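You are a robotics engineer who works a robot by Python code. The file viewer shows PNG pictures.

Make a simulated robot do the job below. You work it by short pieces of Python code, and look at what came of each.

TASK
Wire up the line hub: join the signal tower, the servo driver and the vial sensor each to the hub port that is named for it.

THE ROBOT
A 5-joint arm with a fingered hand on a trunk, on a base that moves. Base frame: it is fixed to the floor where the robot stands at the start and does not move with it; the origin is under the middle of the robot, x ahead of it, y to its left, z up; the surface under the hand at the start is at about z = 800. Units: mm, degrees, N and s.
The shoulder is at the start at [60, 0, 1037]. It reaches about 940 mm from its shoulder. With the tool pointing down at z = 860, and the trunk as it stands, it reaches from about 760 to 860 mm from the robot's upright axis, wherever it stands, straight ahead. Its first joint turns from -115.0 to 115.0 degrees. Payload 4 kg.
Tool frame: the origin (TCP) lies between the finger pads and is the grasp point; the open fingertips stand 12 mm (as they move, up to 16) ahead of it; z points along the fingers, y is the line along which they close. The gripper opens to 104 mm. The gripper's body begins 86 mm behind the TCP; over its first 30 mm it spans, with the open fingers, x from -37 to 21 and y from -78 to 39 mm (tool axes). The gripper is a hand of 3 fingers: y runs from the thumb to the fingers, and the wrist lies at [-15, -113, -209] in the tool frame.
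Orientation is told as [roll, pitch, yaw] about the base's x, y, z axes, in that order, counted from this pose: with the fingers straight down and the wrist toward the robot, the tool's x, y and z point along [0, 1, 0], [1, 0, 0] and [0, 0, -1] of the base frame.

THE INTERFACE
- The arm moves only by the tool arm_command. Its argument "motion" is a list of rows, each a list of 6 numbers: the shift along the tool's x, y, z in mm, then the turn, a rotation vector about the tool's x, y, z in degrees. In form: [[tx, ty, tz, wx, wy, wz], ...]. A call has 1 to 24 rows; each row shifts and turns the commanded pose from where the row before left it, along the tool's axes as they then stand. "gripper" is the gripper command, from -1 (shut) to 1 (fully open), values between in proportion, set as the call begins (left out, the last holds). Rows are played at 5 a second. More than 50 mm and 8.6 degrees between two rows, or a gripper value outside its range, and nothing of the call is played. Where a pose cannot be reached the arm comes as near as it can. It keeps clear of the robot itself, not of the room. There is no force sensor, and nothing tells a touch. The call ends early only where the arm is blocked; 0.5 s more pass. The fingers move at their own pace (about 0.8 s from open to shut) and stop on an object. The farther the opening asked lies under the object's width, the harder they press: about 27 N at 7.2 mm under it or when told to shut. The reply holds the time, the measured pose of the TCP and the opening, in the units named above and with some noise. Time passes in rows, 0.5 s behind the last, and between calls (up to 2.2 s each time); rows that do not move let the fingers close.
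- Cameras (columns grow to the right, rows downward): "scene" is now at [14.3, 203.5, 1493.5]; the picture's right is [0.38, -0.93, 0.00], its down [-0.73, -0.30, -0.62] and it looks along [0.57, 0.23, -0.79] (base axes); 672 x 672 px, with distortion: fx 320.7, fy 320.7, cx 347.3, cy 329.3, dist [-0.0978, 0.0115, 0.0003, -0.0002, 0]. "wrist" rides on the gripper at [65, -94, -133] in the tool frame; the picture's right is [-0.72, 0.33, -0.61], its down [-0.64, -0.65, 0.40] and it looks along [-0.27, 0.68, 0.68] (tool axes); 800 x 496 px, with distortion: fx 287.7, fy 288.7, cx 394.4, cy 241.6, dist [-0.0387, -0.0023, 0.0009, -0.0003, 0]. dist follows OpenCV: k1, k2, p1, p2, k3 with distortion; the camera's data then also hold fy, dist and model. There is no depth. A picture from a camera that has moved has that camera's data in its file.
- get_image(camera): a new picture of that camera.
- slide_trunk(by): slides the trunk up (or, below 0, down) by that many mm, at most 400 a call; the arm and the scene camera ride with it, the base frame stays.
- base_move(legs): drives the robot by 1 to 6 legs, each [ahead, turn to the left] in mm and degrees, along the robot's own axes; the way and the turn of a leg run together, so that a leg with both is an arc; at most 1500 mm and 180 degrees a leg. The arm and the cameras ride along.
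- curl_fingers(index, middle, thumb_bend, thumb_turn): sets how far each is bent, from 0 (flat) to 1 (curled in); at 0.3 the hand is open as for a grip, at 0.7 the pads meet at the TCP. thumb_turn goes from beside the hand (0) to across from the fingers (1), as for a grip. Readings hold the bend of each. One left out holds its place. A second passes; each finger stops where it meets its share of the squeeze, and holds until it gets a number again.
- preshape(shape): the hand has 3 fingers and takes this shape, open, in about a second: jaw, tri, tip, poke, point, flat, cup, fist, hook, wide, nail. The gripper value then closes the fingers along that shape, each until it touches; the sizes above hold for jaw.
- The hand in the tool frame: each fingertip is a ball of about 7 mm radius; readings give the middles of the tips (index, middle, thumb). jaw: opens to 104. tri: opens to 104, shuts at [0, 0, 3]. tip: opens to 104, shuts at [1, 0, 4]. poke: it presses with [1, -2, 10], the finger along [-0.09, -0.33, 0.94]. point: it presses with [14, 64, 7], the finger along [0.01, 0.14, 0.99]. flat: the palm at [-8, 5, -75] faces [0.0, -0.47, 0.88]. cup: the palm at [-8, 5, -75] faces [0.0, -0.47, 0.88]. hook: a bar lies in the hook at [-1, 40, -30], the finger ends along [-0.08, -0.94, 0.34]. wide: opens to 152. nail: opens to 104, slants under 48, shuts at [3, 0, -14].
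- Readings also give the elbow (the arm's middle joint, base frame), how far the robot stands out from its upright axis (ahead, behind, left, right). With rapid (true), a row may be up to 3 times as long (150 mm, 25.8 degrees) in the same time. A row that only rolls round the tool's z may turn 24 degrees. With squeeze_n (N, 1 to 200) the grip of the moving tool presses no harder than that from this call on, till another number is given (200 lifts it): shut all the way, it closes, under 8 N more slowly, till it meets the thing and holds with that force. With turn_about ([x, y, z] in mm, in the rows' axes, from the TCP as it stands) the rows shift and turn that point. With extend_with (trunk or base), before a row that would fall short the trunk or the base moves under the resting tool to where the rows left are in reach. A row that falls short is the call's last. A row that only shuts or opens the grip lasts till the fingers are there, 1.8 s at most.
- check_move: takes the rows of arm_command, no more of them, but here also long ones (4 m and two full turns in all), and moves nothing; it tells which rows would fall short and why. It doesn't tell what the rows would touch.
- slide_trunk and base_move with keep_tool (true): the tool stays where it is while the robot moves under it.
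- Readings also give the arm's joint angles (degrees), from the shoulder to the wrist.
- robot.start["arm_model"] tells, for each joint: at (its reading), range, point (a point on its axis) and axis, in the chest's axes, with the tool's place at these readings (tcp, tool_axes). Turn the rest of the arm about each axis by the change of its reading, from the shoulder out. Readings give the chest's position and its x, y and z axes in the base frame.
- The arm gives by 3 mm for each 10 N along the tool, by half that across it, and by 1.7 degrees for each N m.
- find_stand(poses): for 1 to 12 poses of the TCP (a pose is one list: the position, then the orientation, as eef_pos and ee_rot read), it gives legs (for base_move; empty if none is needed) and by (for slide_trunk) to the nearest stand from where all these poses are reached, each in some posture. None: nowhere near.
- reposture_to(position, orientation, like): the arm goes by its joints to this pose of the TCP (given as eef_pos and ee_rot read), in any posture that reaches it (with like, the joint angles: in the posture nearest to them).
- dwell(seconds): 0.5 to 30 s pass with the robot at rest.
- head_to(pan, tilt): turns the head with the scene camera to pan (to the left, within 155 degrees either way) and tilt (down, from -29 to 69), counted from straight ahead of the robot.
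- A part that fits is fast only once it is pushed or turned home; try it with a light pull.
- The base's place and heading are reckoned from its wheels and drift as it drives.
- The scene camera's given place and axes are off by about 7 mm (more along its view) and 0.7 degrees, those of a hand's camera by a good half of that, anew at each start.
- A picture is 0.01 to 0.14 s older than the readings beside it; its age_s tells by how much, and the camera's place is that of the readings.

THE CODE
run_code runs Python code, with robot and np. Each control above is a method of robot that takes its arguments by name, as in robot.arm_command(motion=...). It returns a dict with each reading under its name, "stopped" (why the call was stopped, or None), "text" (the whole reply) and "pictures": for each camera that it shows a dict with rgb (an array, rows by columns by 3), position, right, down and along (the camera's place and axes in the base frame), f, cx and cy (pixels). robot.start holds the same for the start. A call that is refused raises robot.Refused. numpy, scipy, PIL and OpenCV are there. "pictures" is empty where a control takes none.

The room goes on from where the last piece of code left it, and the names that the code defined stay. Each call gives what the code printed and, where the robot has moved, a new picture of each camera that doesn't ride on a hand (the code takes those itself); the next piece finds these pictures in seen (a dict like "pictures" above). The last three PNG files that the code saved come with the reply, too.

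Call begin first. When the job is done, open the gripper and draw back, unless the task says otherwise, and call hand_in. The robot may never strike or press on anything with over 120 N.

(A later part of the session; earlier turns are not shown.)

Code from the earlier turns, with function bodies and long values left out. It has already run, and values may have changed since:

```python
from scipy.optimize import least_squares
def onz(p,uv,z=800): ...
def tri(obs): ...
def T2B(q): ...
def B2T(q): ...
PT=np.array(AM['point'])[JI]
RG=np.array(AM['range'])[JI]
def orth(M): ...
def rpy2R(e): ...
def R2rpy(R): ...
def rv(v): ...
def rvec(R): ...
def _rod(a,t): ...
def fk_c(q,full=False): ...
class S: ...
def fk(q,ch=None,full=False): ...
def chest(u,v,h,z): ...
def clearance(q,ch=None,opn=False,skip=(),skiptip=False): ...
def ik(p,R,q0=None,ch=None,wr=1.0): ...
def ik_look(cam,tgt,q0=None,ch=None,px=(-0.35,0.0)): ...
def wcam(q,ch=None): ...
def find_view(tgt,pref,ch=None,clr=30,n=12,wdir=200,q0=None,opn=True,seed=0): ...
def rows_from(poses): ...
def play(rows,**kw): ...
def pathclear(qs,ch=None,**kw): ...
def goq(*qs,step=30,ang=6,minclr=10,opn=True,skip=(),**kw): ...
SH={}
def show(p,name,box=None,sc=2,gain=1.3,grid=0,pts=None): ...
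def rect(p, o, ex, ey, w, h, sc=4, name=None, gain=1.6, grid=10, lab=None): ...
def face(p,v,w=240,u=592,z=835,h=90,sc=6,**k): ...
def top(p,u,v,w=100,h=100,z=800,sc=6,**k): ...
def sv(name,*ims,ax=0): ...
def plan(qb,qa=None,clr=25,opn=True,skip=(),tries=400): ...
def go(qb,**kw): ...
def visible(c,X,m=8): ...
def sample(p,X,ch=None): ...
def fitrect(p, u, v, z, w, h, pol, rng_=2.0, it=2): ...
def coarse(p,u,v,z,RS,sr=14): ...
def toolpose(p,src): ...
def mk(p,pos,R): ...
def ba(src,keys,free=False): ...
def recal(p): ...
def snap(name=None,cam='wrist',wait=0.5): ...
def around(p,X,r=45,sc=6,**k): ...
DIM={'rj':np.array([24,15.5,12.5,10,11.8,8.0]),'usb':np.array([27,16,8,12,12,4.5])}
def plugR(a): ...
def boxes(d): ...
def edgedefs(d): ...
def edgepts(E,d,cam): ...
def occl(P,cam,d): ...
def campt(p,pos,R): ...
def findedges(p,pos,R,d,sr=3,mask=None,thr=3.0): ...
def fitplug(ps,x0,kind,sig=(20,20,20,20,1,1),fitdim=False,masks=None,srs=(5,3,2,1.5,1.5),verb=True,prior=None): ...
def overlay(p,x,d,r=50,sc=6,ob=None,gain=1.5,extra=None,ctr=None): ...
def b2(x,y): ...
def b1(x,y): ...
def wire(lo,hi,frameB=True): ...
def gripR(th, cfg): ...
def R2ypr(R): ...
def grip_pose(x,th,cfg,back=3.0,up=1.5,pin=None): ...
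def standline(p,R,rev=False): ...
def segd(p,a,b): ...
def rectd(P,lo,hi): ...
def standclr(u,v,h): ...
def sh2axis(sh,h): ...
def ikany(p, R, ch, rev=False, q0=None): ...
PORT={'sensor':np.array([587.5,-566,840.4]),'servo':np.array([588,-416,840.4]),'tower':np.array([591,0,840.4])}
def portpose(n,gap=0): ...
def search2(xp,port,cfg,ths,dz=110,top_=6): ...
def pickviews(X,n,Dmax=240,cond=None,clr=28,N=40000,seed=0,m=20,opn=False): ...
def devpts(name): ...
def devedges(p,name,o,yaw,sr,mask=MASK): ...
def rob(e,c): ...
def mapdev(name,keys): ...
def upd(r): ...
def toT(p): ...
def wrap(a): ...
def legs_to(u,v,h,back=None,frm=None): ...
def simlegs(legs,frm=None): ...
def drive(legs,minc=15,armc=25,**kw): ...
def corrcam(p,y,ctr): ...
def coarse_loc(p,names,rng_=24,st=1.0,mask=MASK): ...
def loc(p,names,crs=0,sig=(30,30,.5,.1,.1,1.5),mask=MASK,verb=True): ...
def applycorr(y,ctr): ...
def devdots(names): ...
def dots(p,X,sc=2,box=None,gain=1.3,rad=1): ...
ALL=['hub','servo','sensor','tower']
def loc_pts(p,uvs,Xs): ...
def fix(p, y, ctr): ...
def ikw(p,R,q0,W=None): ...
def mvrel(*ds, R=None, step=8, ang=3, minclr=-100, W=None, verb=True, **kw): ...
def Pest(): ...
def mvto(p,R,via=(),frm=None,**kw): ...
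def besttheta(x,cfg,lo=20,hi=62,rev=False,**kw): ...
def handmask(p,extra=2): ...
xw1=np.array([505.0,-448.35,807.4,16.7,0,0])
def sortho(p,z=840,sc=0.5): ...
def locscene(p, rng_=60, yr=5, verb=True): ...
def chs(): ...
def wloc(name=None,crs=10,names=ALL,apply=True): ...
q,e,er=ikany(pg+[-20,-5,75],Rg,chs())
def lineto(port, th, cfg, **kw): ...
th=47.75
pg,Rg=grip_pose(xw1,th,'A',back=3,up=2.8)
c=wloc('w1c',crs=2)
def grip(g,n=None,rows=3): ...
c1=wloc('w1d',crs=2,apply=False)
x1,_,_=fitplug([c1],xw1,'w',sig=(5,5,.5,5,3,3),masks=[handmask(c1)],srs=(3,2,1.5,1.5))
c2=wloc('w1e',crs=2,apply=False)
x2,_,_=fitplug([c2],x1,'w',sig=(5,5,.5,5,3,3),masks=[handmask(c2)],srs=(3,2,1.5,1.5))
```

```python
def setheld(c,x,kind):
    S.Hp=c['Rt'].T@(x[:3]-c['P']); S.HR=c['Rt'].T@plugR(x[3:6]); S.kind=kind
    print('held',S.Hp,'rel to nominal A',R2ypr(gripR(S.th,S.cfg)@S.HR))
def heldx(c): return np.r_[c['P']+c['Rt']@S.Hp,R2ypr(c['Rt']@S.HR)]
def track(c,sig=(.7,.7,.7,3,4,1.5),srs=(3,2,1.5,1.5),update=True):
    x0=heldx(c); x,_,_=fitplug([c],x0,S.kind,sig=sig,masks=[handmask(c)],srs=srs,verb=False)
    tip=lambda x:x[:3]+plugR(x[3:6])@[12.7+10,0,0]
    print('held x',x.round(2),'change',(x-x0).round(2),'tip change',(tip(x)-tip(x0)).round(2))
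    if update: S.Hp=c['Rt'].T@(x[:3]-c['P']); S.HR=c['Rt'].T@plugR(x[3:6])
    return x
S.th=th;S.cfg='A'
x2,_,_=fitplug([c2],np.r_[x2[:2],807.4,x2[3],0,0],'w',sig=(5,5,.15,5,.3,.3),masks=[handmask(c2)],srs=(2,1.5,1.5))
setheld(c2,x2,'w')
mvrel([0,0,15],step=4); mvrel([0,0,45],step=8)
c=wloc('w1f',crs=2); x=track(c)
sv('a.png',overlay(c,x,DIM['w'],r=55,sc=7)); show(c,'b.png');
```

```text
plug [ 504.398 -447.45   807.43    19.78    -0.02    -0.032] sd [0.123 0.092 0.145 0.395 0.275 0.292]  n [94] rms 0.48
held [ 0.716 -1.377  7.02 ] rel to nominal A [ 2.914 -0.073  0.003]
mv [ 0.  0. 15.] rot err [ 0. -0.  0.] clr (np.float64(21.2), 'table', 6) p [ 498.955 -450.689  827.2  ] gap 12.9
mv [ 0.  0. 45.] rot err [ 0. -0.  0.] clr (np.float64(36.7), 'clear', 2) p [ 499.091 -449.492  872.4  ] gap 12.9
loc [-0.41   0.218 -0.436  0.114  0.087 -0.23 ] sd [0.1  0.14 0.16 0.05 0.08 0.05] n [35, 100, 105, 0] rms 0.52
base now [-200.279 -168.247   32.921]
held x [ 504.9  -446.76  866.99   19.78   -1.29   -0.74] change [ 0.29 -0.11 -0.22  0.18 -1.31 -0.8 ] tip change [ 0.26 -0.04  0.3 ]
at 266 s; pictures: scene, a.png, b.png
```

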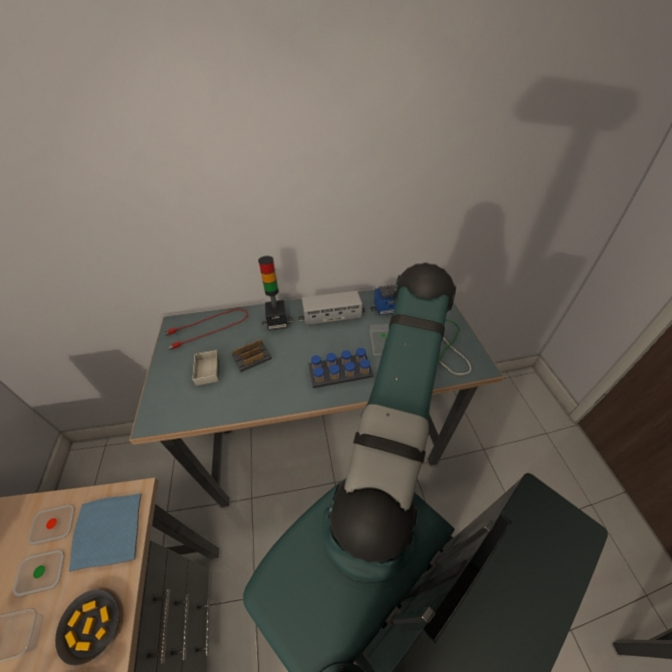

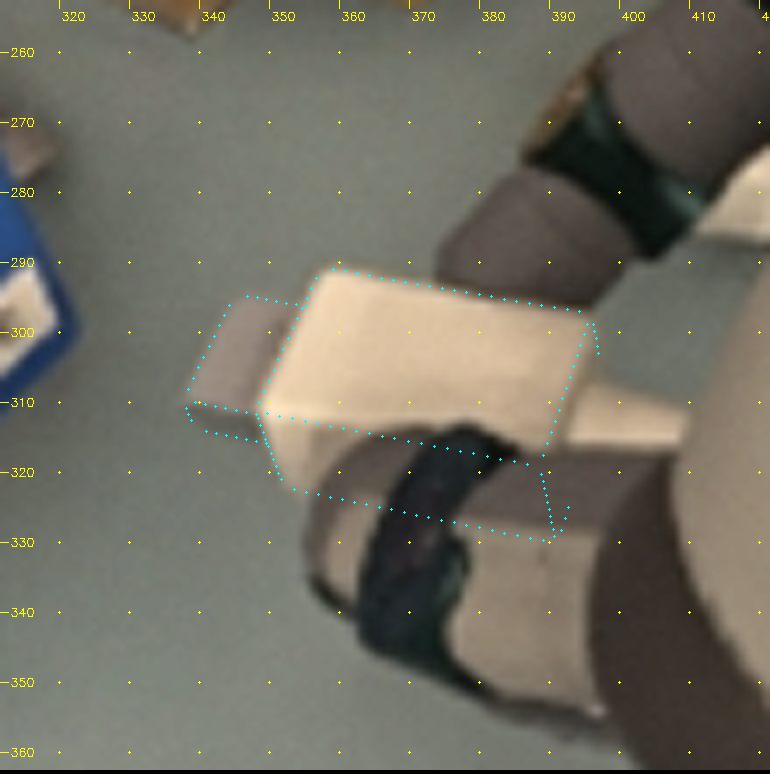

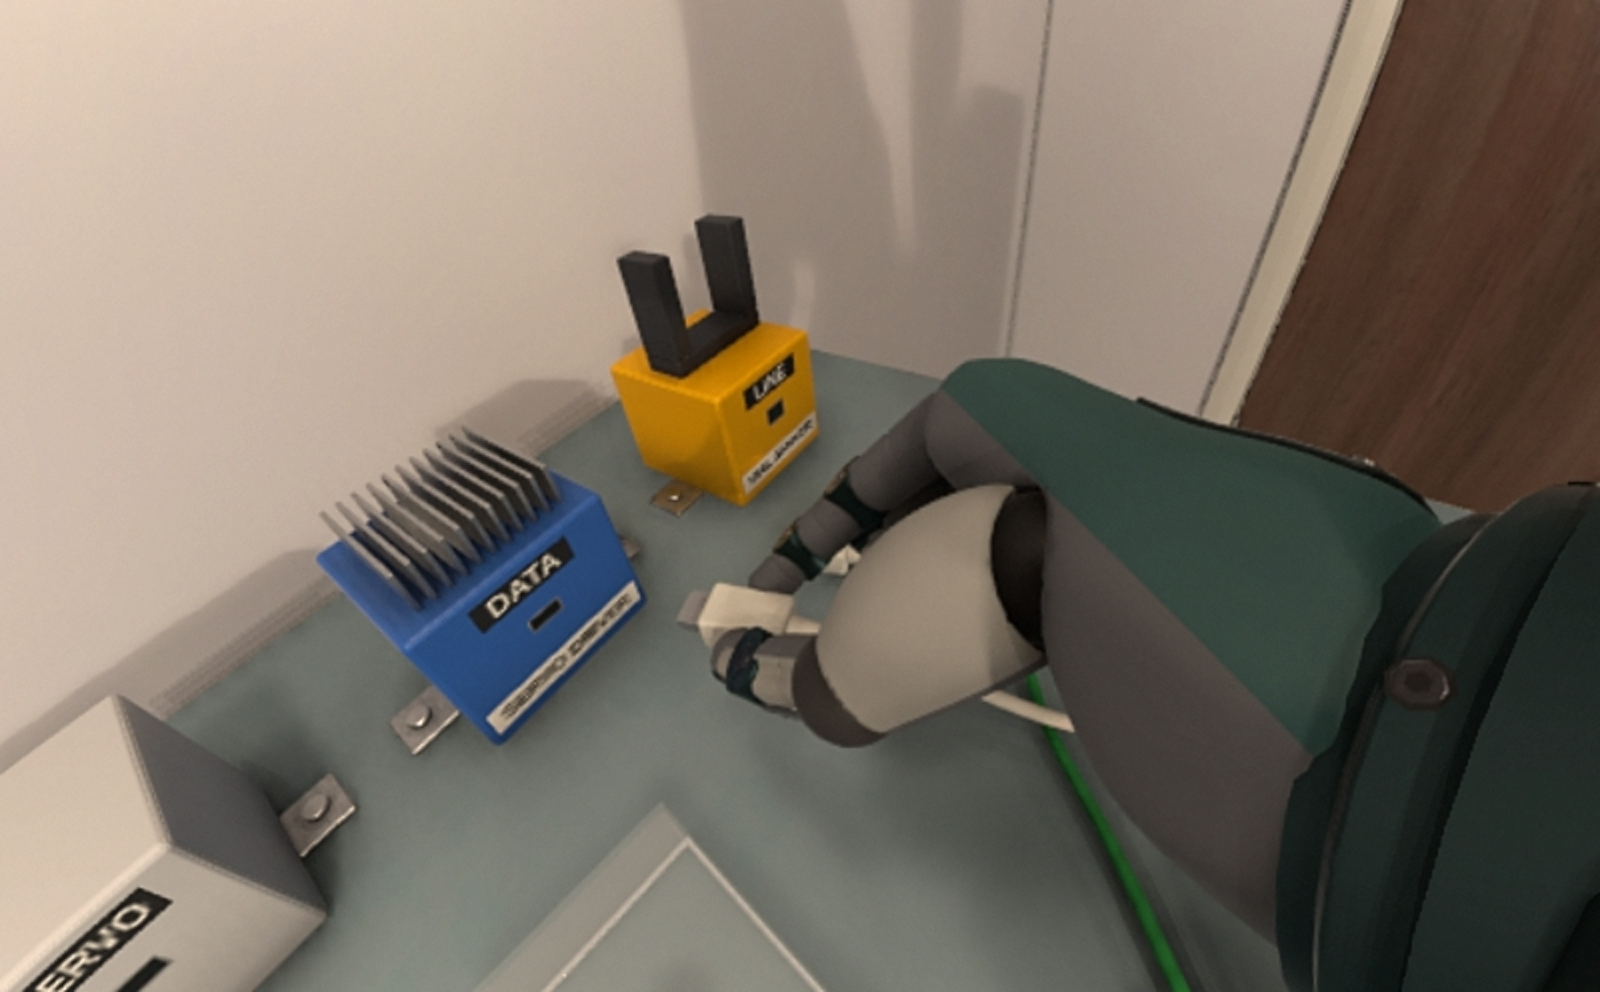

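```python
def ik3(p,pit,roll,q0):
    f=lambda z:fk(np.array([z[0],z[1],z[2],pit-z[1]-z[2],roll]))[0]-p
    o=least_squares(f,q0[:3]); z=o.x; q=np.array([z[0],z[1],z[2],pit-z[1]-z[2],roll])
    if np.linalg.norm(o.fun)>.3 or (q<RG[:,0]).any() or (q>RG[:,1]).any(): raise Exception('ik3 %s %s'%(q,o.fun))
    return q
def carry(*ps,pit=None,roll=None,step=12,ang=4,minclr=15,verb=True,**kw):
    q=S.q.astype(float).copy(); p0=fk(q)[0]; pit0=q[1:4].sum(); r0=q[4]; pit=pit0 if pit is None else pit; roll=r0 if roll is None else roll
    off=p0-Pest()[0]; pts=[p0]+[np.array(p,float)+off for p in ps]; Ls=[np.linalg.norm(b-a)+1e-6 for a,b in zip(pts[:-1],pts[1:])]; tot=sum(Ls); done=0; poses=[fk(q)]; cmin=(1e9,)
    for a,b,L in zip(pts[:-1],pts[1:],Ls):
        n=int(max(np.ceil(L/step),np.ceil(np.hypot(pit-pit0,roll-r0)*L/tot/ang),1))
        for k in range(1,n+1):
            t=(done+L*k/n)/tot; q=ik3(a+(b-a)*k/n,pit0+(pit-pit0)*t,r0+(roll-r0)*t,q); poses.append(fk(q)); c=clearance(q,skiptip=True)
            if c[0]<cmin[0]: cmin=c
        done+=L
    if cmin[0]<minclr: raise Exception('clearance %s'%(cmin,))
    r=play(rows_from(poses),**kw)
    if verb: print('carry p',S.p,'q',S.q,'clr',cmin,'gap',r['finger_gap'])
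    return r
def held_tool(x):
    R=plugR(x[3:6])@S.HR.T; return np.array(x[:3])-R@S.Hp,R
def lineheld(x,rev=False):
    w,a=standline(*held_tool(x),rev); sh=(S.cp+S.cR@PT[1])[:2]; hd=S.cR[:2,0]
    L,d=np.linalg.solve(np.c_[hd,a],w-sh); A=S.base[:2]+hd*L
    return L,d,A,standclr(*A,S.base[2])
def portpose(n,gap=0): return np.r_[PORT[n]-rv([0,0,.36])@[12.7+gap,0,0],0.36,0,0]
print(lineheld(portpose('hSERVO',5)))
S.pit=S.q[1:4].sum(); S.roll=S.q[4]
carry([490,-450,925],pit=S.pit,roll=S.roll)
tg=np.array([490,-450,925.])
for k in range(3):
    drive([[55,0]],armc=20); tg+=[0,14,0]; carry(tg,pit=S.pit,roll=S.roll)
c=wloc('w1g',crs=8); x=track(c); show(c,'b.png'); print(lineheld(portpose('hSERVO',5)))
```

```text
(np.float64(409.02010673395546), np.float64(328.2447280624733), array([143.061,  54.048]), np.float64(32.52795257437623))
carry p [ 490.808 -450.743  924.2  ] q [ 62.2  51.5  94.7 -23.9  61.1] clr (np.float64(72.1), 'clear', 2) gap 11.9
legs [[55.0, 0.0]] base clr 223 arm clr (np.float64(47.9), 'servo', 0)
stopped None base [-155.991 -137.7     33.013] want [-154.111 -138.355   32.921]
carry p [ 489.204 -436.74   926.3  ] q [ 65.3  48.  102.6 -28.3  61.2] clr (np.float64(81.0), 'servo', 6) gap 12.0
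legs [[55.0, 0.0]] base clr 193 arm clr (np.float64(49.8), 'servo', 0)
stopped None base [-112.296 -109.273   33.001] want [-110.555 -108.327   33.019]
carry p [ 491.167 -420.858  925.5  ] q [ 68.4  45.2 109.6 -32.6  61.4] clr (np.float64(86.2), 'servo', 6) gap 12.0
legs [[55.0, 0.0]] base clr 164 arm clr (np.float64(49.6), 'servo', 0)
stopped None base [-64.576 -78.403  33.03 ] want [-65.268 -78.688  33.001]
carry p [ 489.398 -408.19   924.6  ] q [ 72.1  43.  115.7 -36.5  61.4] clr (np.float64(84.1), 'servo', 6) gap 12.0
loc [ 3.406  0.834 -0.099  0.059  0.077 -0.131] sd [0.21 0.22 0.24 0.08 0.09 0.06] n [33, 91, 63, 0] rms 0.53
base now [-61.434 -77.982  32.899]
held x [ 499.38 -405.23  920.21    8.06   -1.71   -0.33] change [ 0.15 -0.08  0.38 -1.35 -0.16  0.57] tip change [ 0.23 -0.61  0.45]
(np.float64(233.69150946493056), np.float64(330.0819097740628), array([134.781,  48.948]), np.float64(36.925206965660834))
at 276 s; pictures: scene, b.png
```

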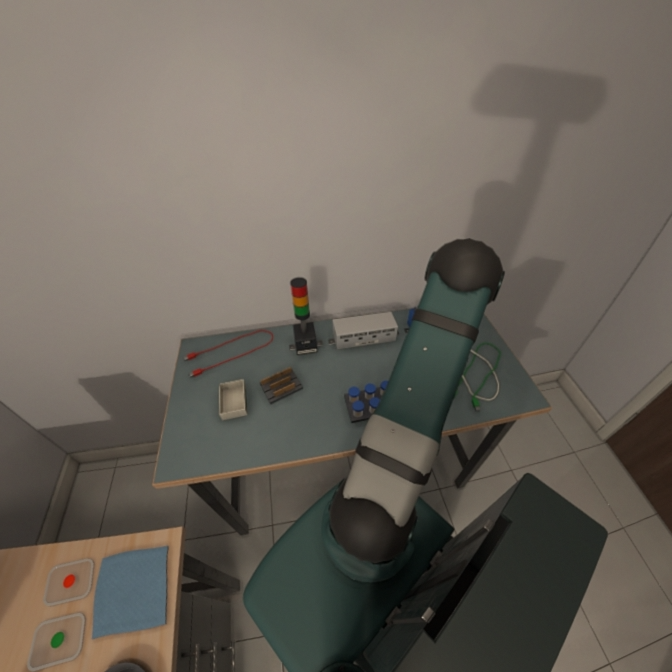

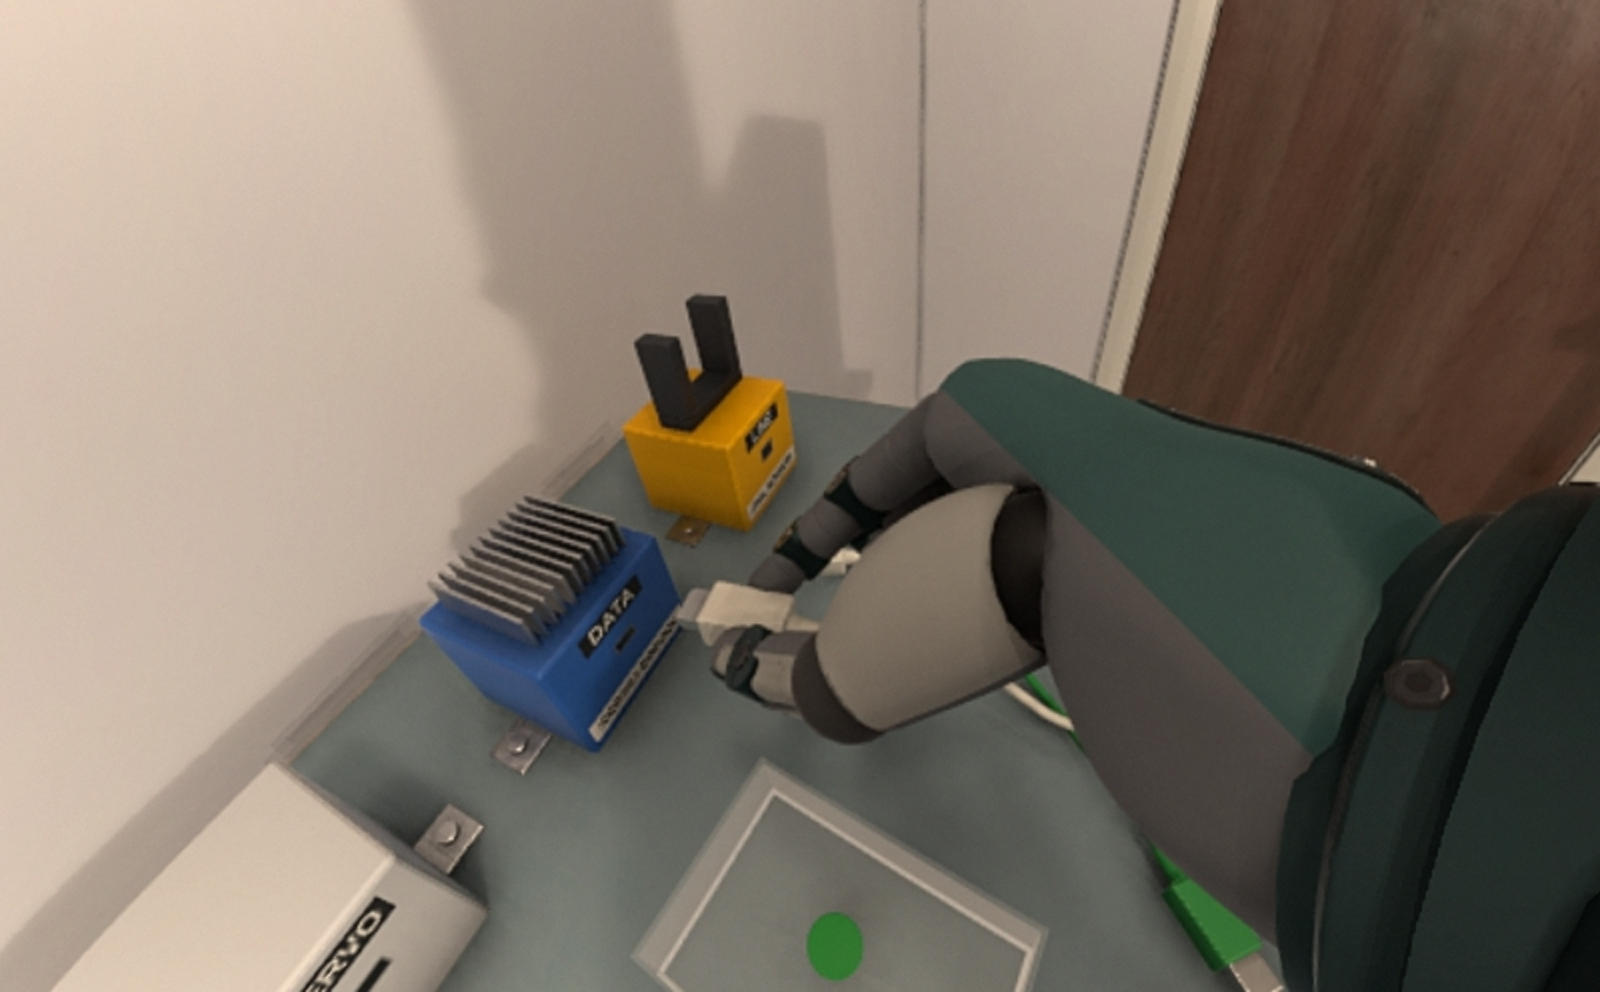

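```python
for k,tg in enumerate(([492,-385,925],[497,-358,925],[503,-330,922])):
    drive([[57,0]],armc=20); carry(tg,pit=S.pit,roll=S.roll)
c=wloc('w1h',crs=8); x=track(c); L=lineheld(portpose('hSERVO',5)); print(L)
upd(robot.head_to(pan=-60,tilt=58))
show(c,'b.png');
```

```text
legs [[57.0, 0.0]] base clr 132 arm clr (np.float64(43.9), 'servo', 0)
stopped None base [-11.993 -46.441  32.921] want [-13.575 -47.022  32.899]
carry p [ 489.456 -386.059  924.7  ] q [ 76.   40.2 122.5 -40.2  61.3] clr (np.float64(81.3), 'servo', 6) gap 10.2
legs [[57.0, 0.0]] base clr 100 arm clr (np.float64(51.5), 'servo', 0)
stopped None base [ 34.199 -16.182  32.95 ] want [ 33.519 -15.257  32.921]
carry p [ 496.558 -357.018  925.3  ] q [ 79.1  38.3 128.  -43.7  61.4] clr (np.float64(87.1), 'servo', 6) gap 13.0
legs [[57.0, 0.0]] base clr 70 arm clr (np.float64(59.5), 'servo', 4)
stopped None base [80.63  14.608 32.933] want [82.055 14.96  32.95 ]
carry p [ 502.531 -329.858  922.   ] q [ 82.5  37.1 133.1 -47.7  61.4] clr (np.float64(84.7), 'servo', 6) gap 13.0
loc [ 1.978  1.676 -0.338  0.013  0.017 -0.069] sd [0.22 0.18 0.29 0.08 0.09 0.07] n [112, 71, 0, 0] rms 0.42
base now [83.007 17.877 32.858]
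held x [ 511.26 -327.31  918.22   -3.17   -5.04    0.35] change [ 0.45  0.31  0.18 -0.76 -3.61  0.5 ] tip change [0.36 0.02 1.61]
(np.float64(72.34627781336656), np.float64(335.76756577304377), array([143.78 ,  57.129]), np.float64(29.531137950987613))
at 286 s; pictures: scene, b.png
```

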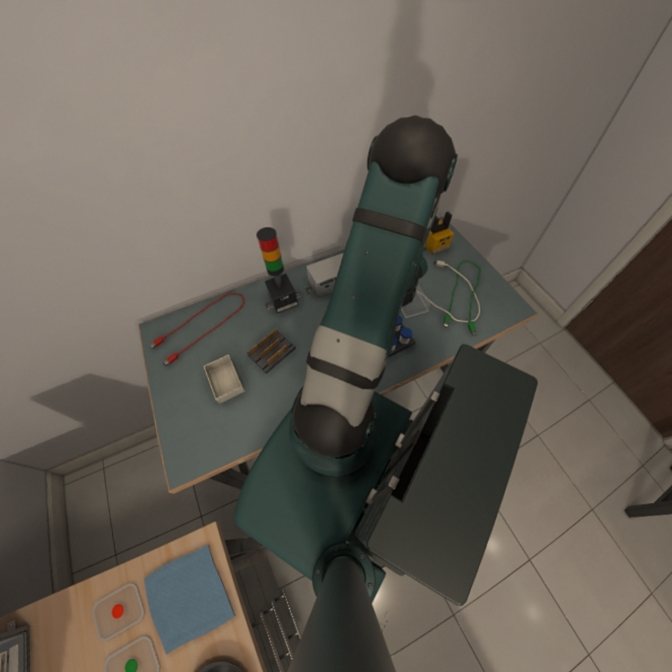

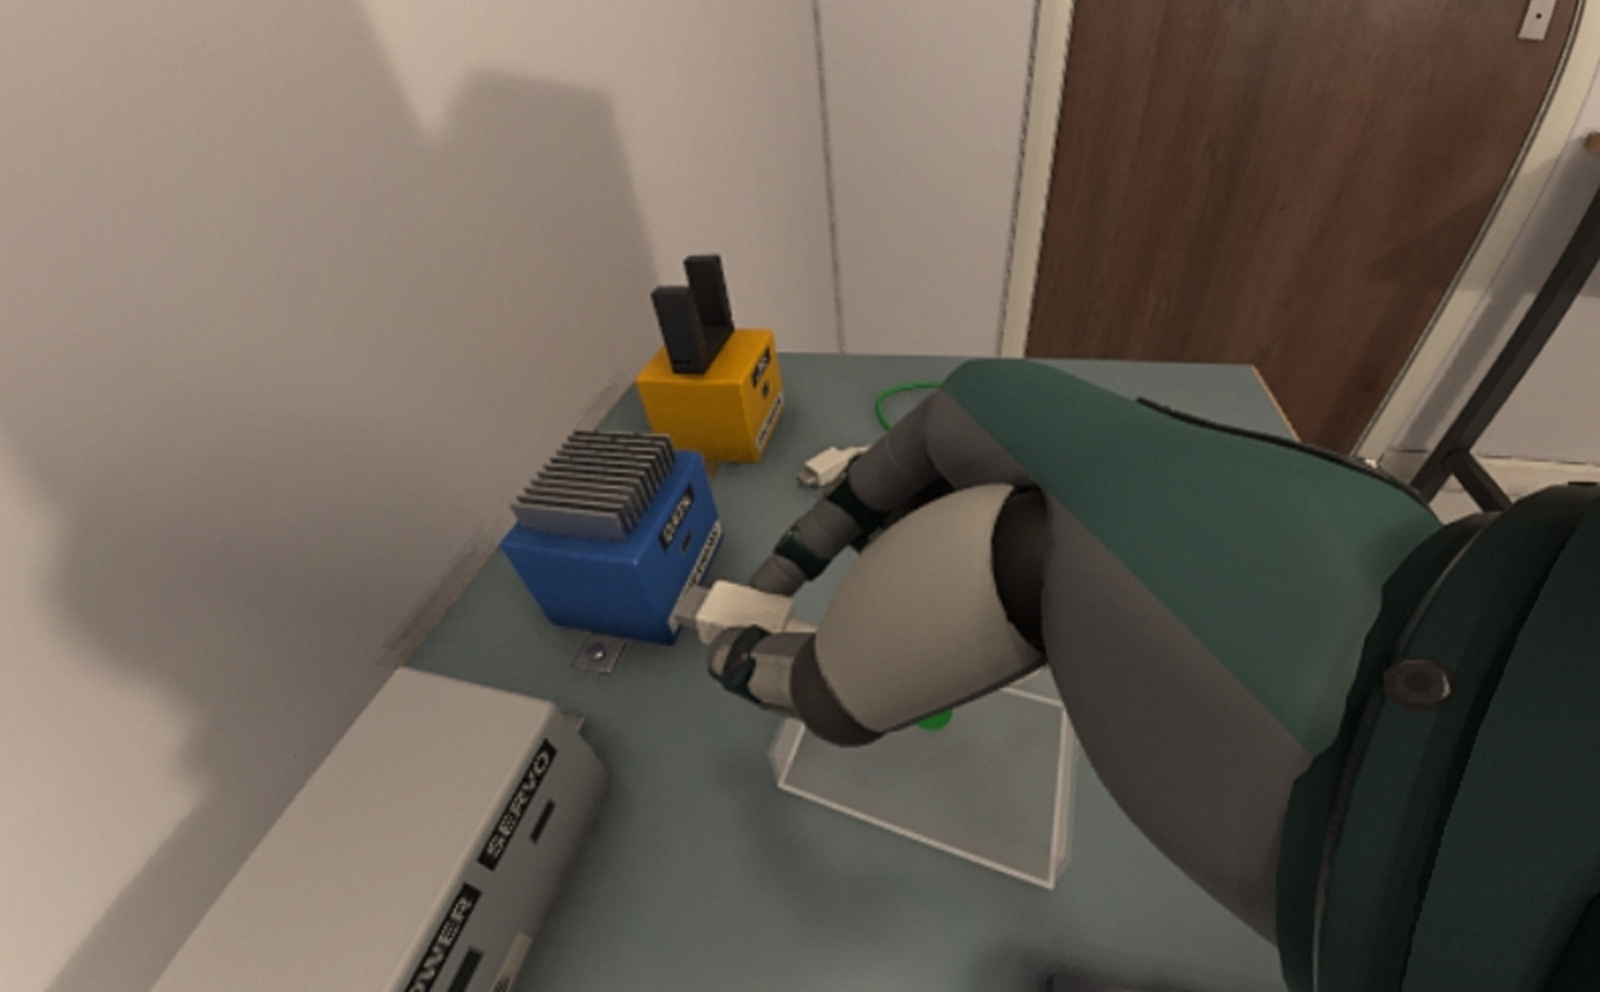

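```python
sv('a.png',np.hstack([show(SH[k],None,(325,275,420,340),sc=8,grid=10) for k in('w1e','w1f')]),np.hstack([show(SH['w1g'],None,(325,275,420,340),sc=8,grid=10),show(c,None,(325,275,420,340),sc=8,grid=10)]))
sv('b.png',overlay(c,x,DIM['w'],r=50,sc=8))
```

```text
at 286 s; pictures: a.png, b.png
```

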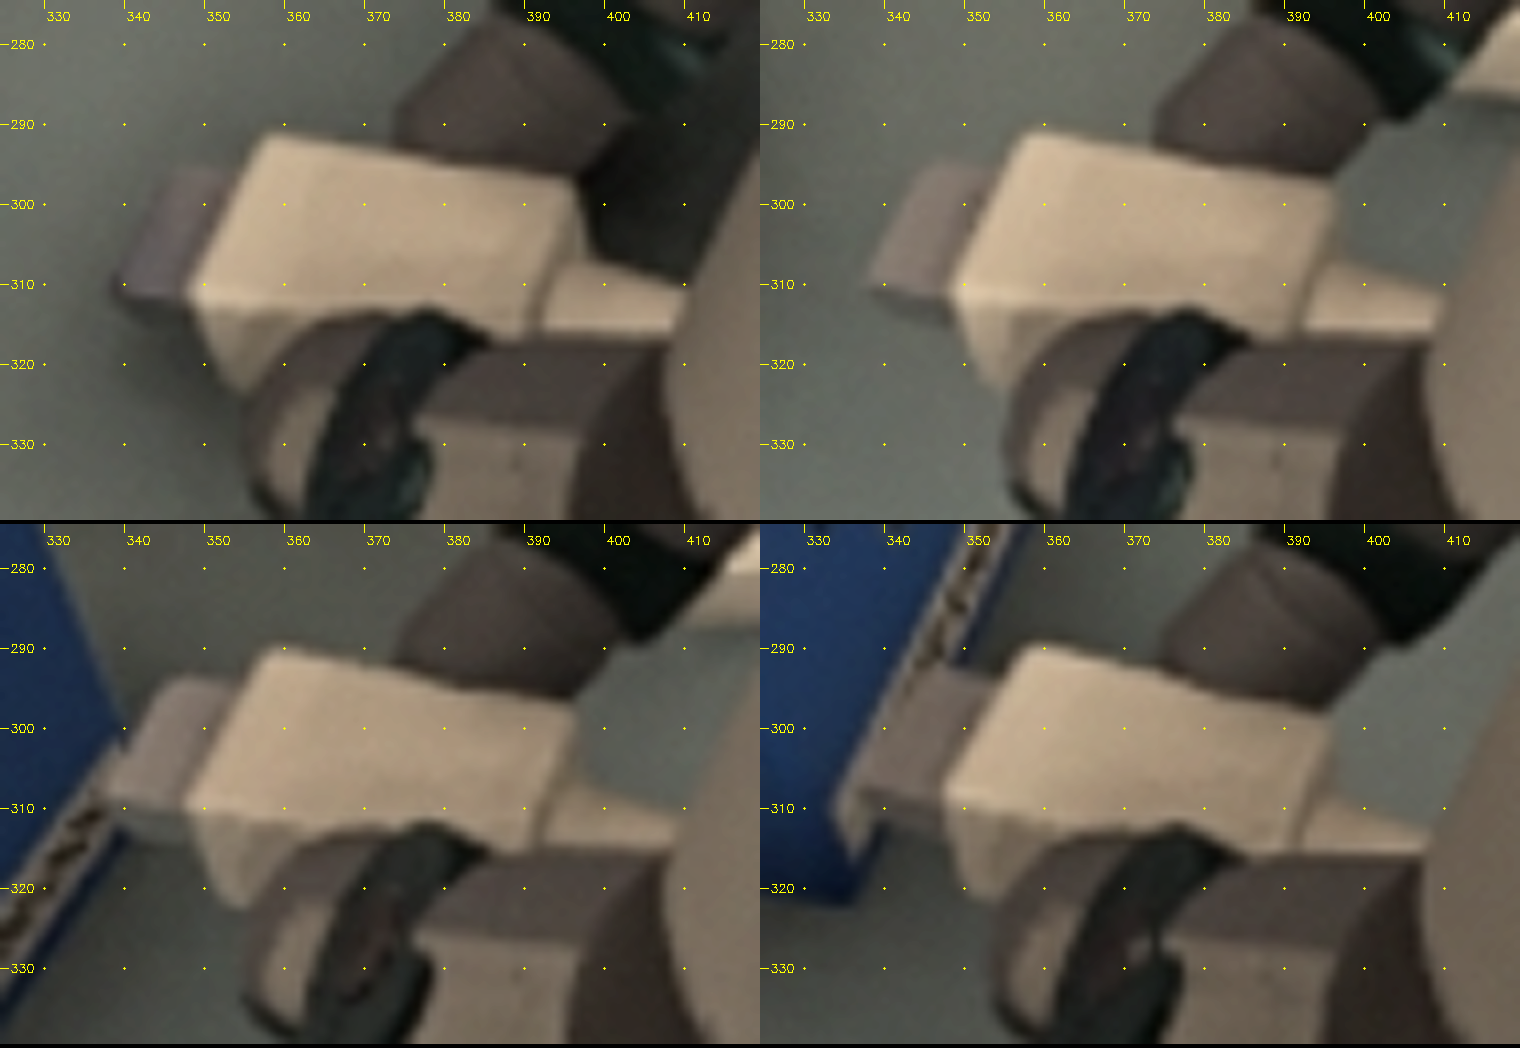

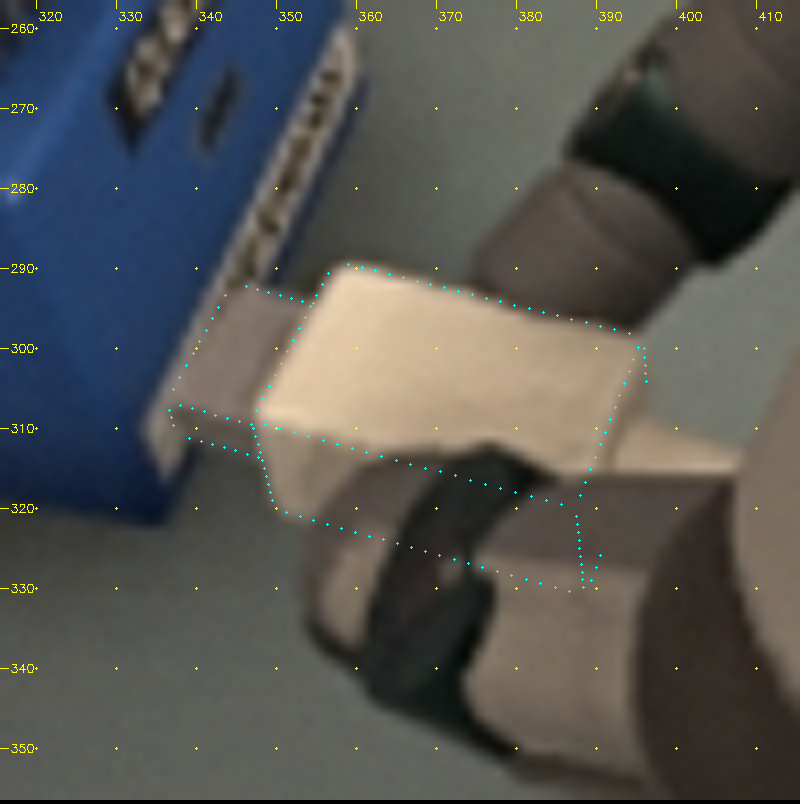

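```python
grip(-1,32,rows=3)
carry([490,-335,918],pit=S.pit,roll=S.roll)
drive([[62,0]],armc=15)
def aim(x,via=(),frm=None,W=None,step=8,**kw):
    # bring the held plug's nose tip where pose x has it; orientation as near as the arm allows
    P,Rr=Pest() if frm is None else (frm['P'],frm['Rt']); p0,Rm=fk(S.q); dR=Rr@Rm.T; dp=P-p0
    tipH=S.Hp+S.HR@[12.7+8,0,0]; tipW=np.array(x[:3])+plugR(x[3:6])@[12.7+8,0,0]; Rw=plugR(x[3:6]); W_=np.diag([1.0,1,1]) if W is None else W
    def f(q):
        pp,RR=fk(q); RR=dR@RR; return np.r_[(pp+dp+RR@tipH-tipW)*10,W_@rvec(RR@S.HR@Rw.T)]
    o=least_squares(f,S.q,bounds=(RG[:,0],RG[:,1])); pp,RR=fk(o.x); print('aim misfit (roll,pitch,yaw)',o.fun[3:].round(1),'q',o.x.round(1))
    return mvrel(*[np.array(v)-P for v in via],pp-p0,R=RR,step=step,**kw)
def rel(x,port):
    R=rv([0,0,.36]); Rp=plugR(x[3:6]); t=R.T@(x[:3]+Rp@[12.7+8,0,0]-PORT[port]); print('nose(8mm) to port',t.round(2),'ypr',(x[3:6]-[.36,0,0]).round(1)); return t
aim(portpose('hSERVO',35),via=[[530,-290,900]],minclr=8)
c=wloc('w1i',crs=8); x=track(c); rel(x,'hSERVO'); print(lineheld(portpose('hSERVO',5)))
sv('a.png',overlay(c,x,DIM['w'],r=85,sc=6,extra=devdots(ALL))); show(c,'b.png');
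```

```text
grip -1 32 gap 13.3 [[1.3, 11.7, 3.1], [-7.5, -1.9, -58.3], [0.7, -15.2, 2.4]] None
carry p [ 489.889 -334.296  917.3  ] q [ 84.2  37.8 133.7 -49.1  61. ] clr (np.float64(86.2), 'clear', 6) gap 13.1
legs [[62.0, 0.0]] base clr 34 arm clr (np.float64(57.9), 'hub', 0)
stopped None base [135.041  50.763  32.869] want [135.085  51.521  32.863]
aim misfit (roll,pitch,yaw) [-0.4  0.5 -0.8] q [ 83.   48.6 131.5 -54.3  55.8]
mv [ -5.363  22.458 -72.514] rot err [ 0. -0. -0.] clr (np.float64(15.9), 'clear', 6) p [ 535.622 -279.498  845.3  ] gap 13.2
loc [ 0.733  0.609  0.394 -0.06   0.018  0.059] sd [0.09 0.05 0.14 0.06 0.08 0.05] n [209, 68, 15, 0] rms 0.52
base now [134.986  49.673  32.928]
held x [ 542.93 -277.39  841.34    0.13    0.95   -0.01] change [-0.22  0.12  0.57  0.68  0.53  0.29] tip change [-0.22  0.39  0.36]
nose(8mm) to port [-26.89   0.61   0.75] ypr [-0.2  1.  -0. ]
(np.float64(16.517405086761748), np.float64(331.97121569584937), array([148.85 ,  58.652]), np.float64(28.551934615666482))
at 292 s; pictures: scene, a.png, b.png
```

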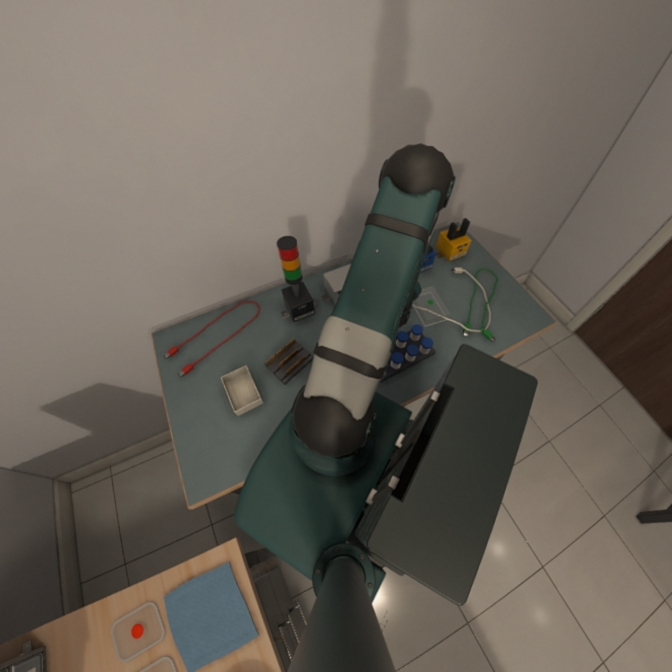

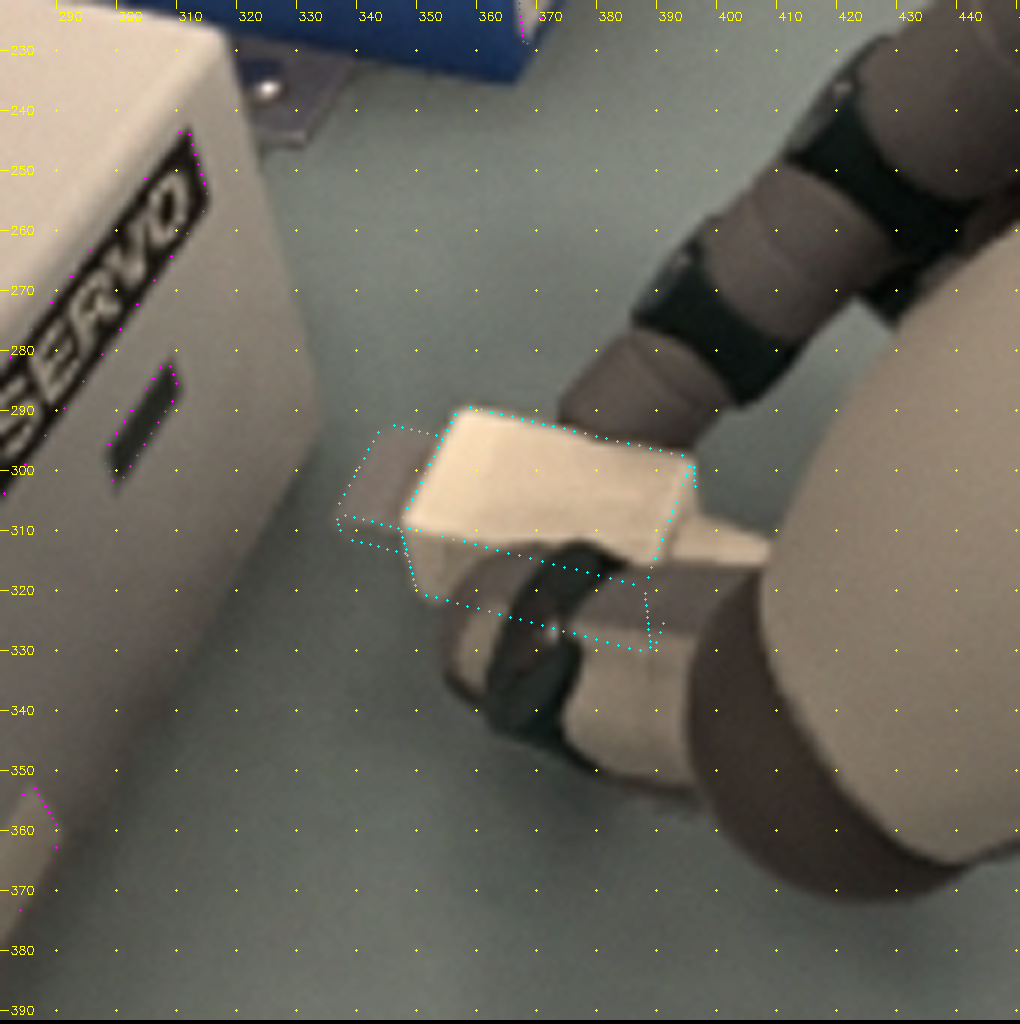

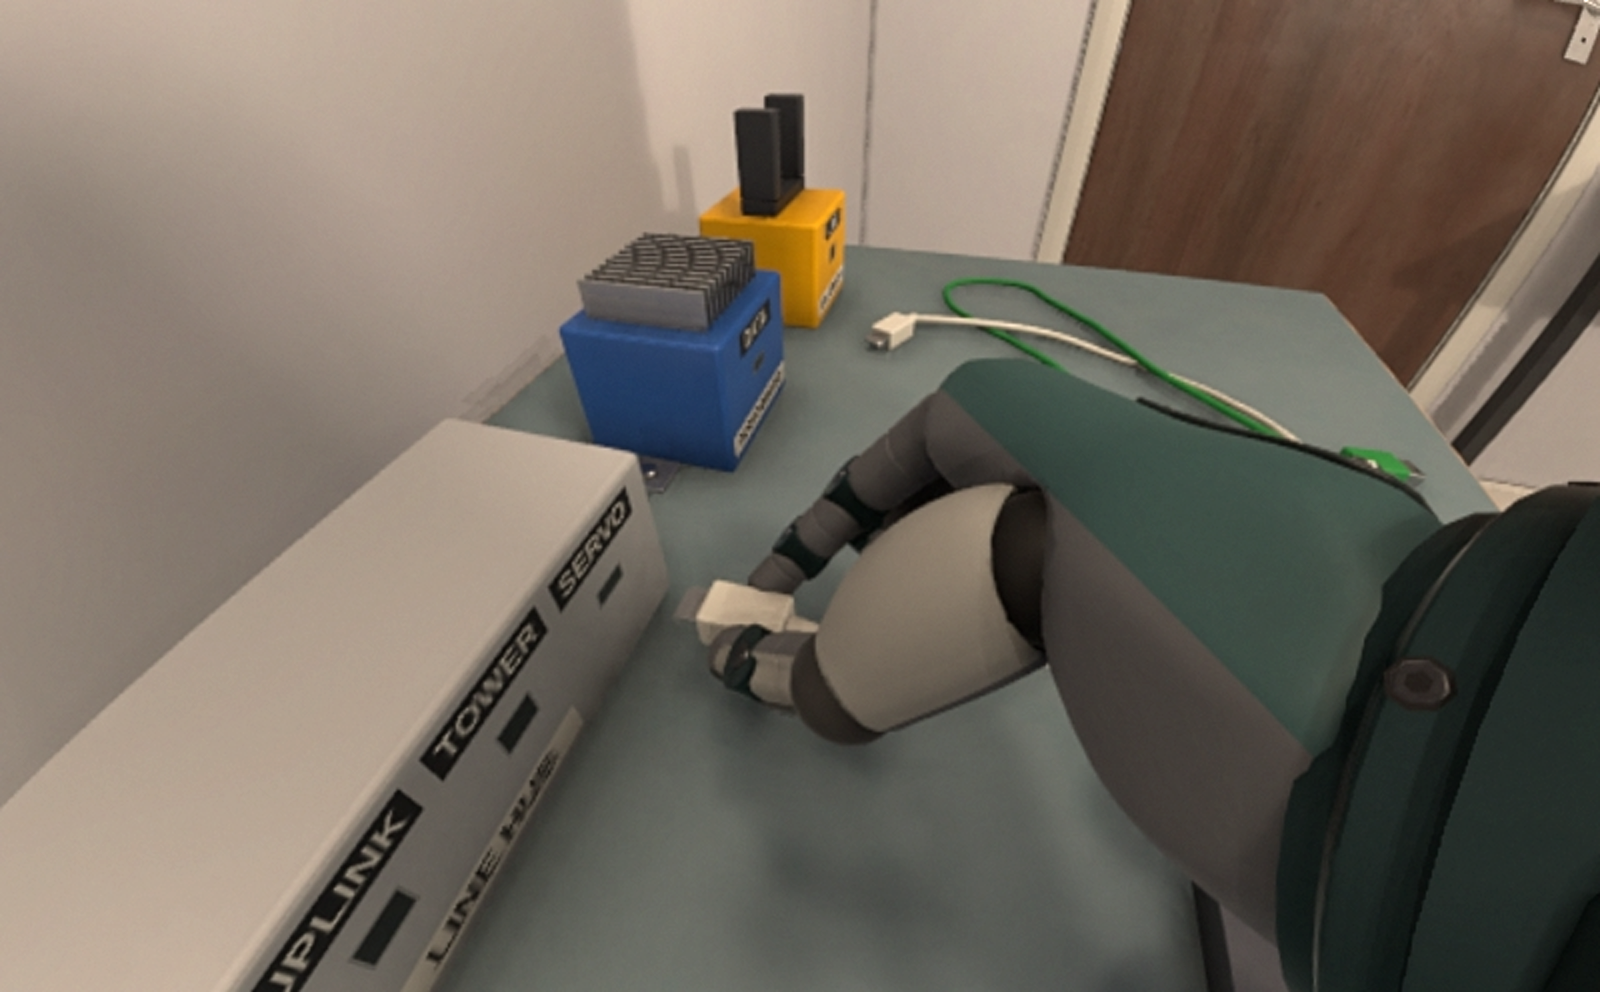

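```python
def setheld(c,x,kind):
    S.Hp=c['Rt'].T@(x[:3]-c['P']); S.HR=c['Rt'].T@plugR(x[3:6]); S.kind=kind; S.Hp0=S.Hp.copy(); S.HR0=S.HR.copy(); S.pin=(c['tips'][0]+c['tips'][2])/2
    print('held',S.Hp,'rel to nominal',R2ypr(gripR(S.th,S.cfg)@S.HR),'pinch in plug',S.HR.T@(S.pin-S.Hp))
def track(c,sig=(.5,.5,.5,1.5,6,1.2),srs=(3,2,1.5,1.5),update=True,mask=None):
    x0=heldx(c); x=x0.copy(); m=handmask(c) if mask is None else mask
    for it in range(2):
        HR=c['Rt'].T@plugR(x[3:6]); piv=rvec(HR@S.HR0.T)[1]; Ry=rv([0,piv,0])
        pr=np.r_[c['P']+c['Rt']@(S.pin+Ry@(S.Hp0-S.pin)),R2ypr(c['Rt']@Ry@S.HR0)]
        x,_,_=fitplug([c],x,S.kind,sig=sig,masks=[m],srs=srs if it==0 else (1.5,),verb=False,prior=pr)
    print('held x',x.round(2),'change',(x-x0).round(2),'pivot',round(piv,1),'off prior',(x-pr).round(1))
    if update: S.Hp=c['Rt'].T@(x[:3]-c['P']); S.HR=c['Rt'].T@plugR(x[3:6])
    return x
Hp,HR=S.Hp.copy(),S.HR.copy(); setheld(c2,x2,'w'); S.Hp,S.HR=Hp,HR
x=track(c); rel(x,'hSERVO')
aim(portpose('hSERVO',13.5),frm=c,step=5)
c=wloc('w1j',crs=2); x=track(c); rel(x,'hSERVO')
sv('a.png',overlay(c,x,DIM['w'],r=50,sc=10,extra=devdots(ALL),ctr=(355,305)),show(c,None,(305,255,405,355),sc=10,gain=1.6),ax=1)
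```

```text
held [ 0.716 -1.377  7.02 ] rel to nominal [ 2.914 -0.073  0.003] pinch in plug [-2.698  1.112  3.024]
held x [ 542.96 -277.47  841.23    0.56    0.57   -0.18] change [ 0.03 -0.08 -0.12  0.43 -0.39 -0.17] pivot 4.9 off prior [ 0.4  0.1  0.5 -0.8 -0.1  0.4]
nose(8mm) to port [-26.85   0.69   0.77] ypr [ 0.2  0.6 -0.2]
aim misfit (roll,pitch,yaw) [ 0.5 -0.5  1. ] q [ 81.3  49.5 128.7 -52.6  57.5]
mv [21.301 -0.973 -1.305] rot err [ 0.  0. -0.] clr (np.float64(15.2), 'clear', 6) p [ 557.638 -279.208  842.5  ] gap 13.2
loc [-0.057  0.049  0.266  0.013 -0.043  0.17 ] sd [0.09 0.05 0.17 0.08 0.08 0.06] n [194, 29, 0, 0] rms 0.37
base now [133.871  48.403  33.093]
held x [ 564.47 -278.    839.17    1.27    1.81    0.63] change [-0.07 -0.   -0.16 -0.37  2.4   0.2 ] pivot 2.6 off prior [ 0.4  0.1  0.5 -1.2  0.   0.5]
nose(8mm) to port [-5.36  0.28 -1.73] ypr [0.9 1.8 0.6]
at 295 s; pictures: scene
```

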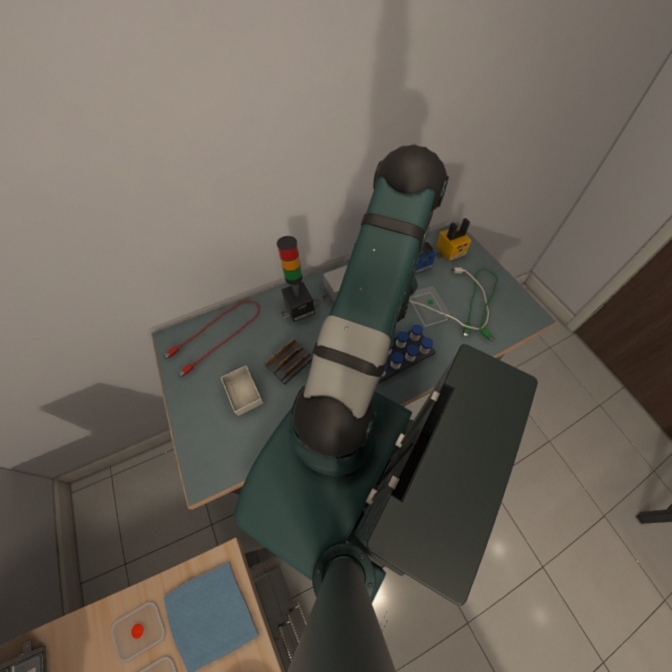

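```python
def closeup(c,x,name='a.png',ctr=(355,305),r=42,sc=9):
    sv(name,overlay(c,x,DIM[S.kind],r=r,sc=sc,extra=devdots(ALL),ctr=ctr),show(c,None,(ctr[0]-r,ctr[1]-r,ctr[0]+r,ctr[1]+r),sc=sc,gain=1.7),ax=1)
closeup(c,x)
```

```text
at 295 s; pictures: a.png
```

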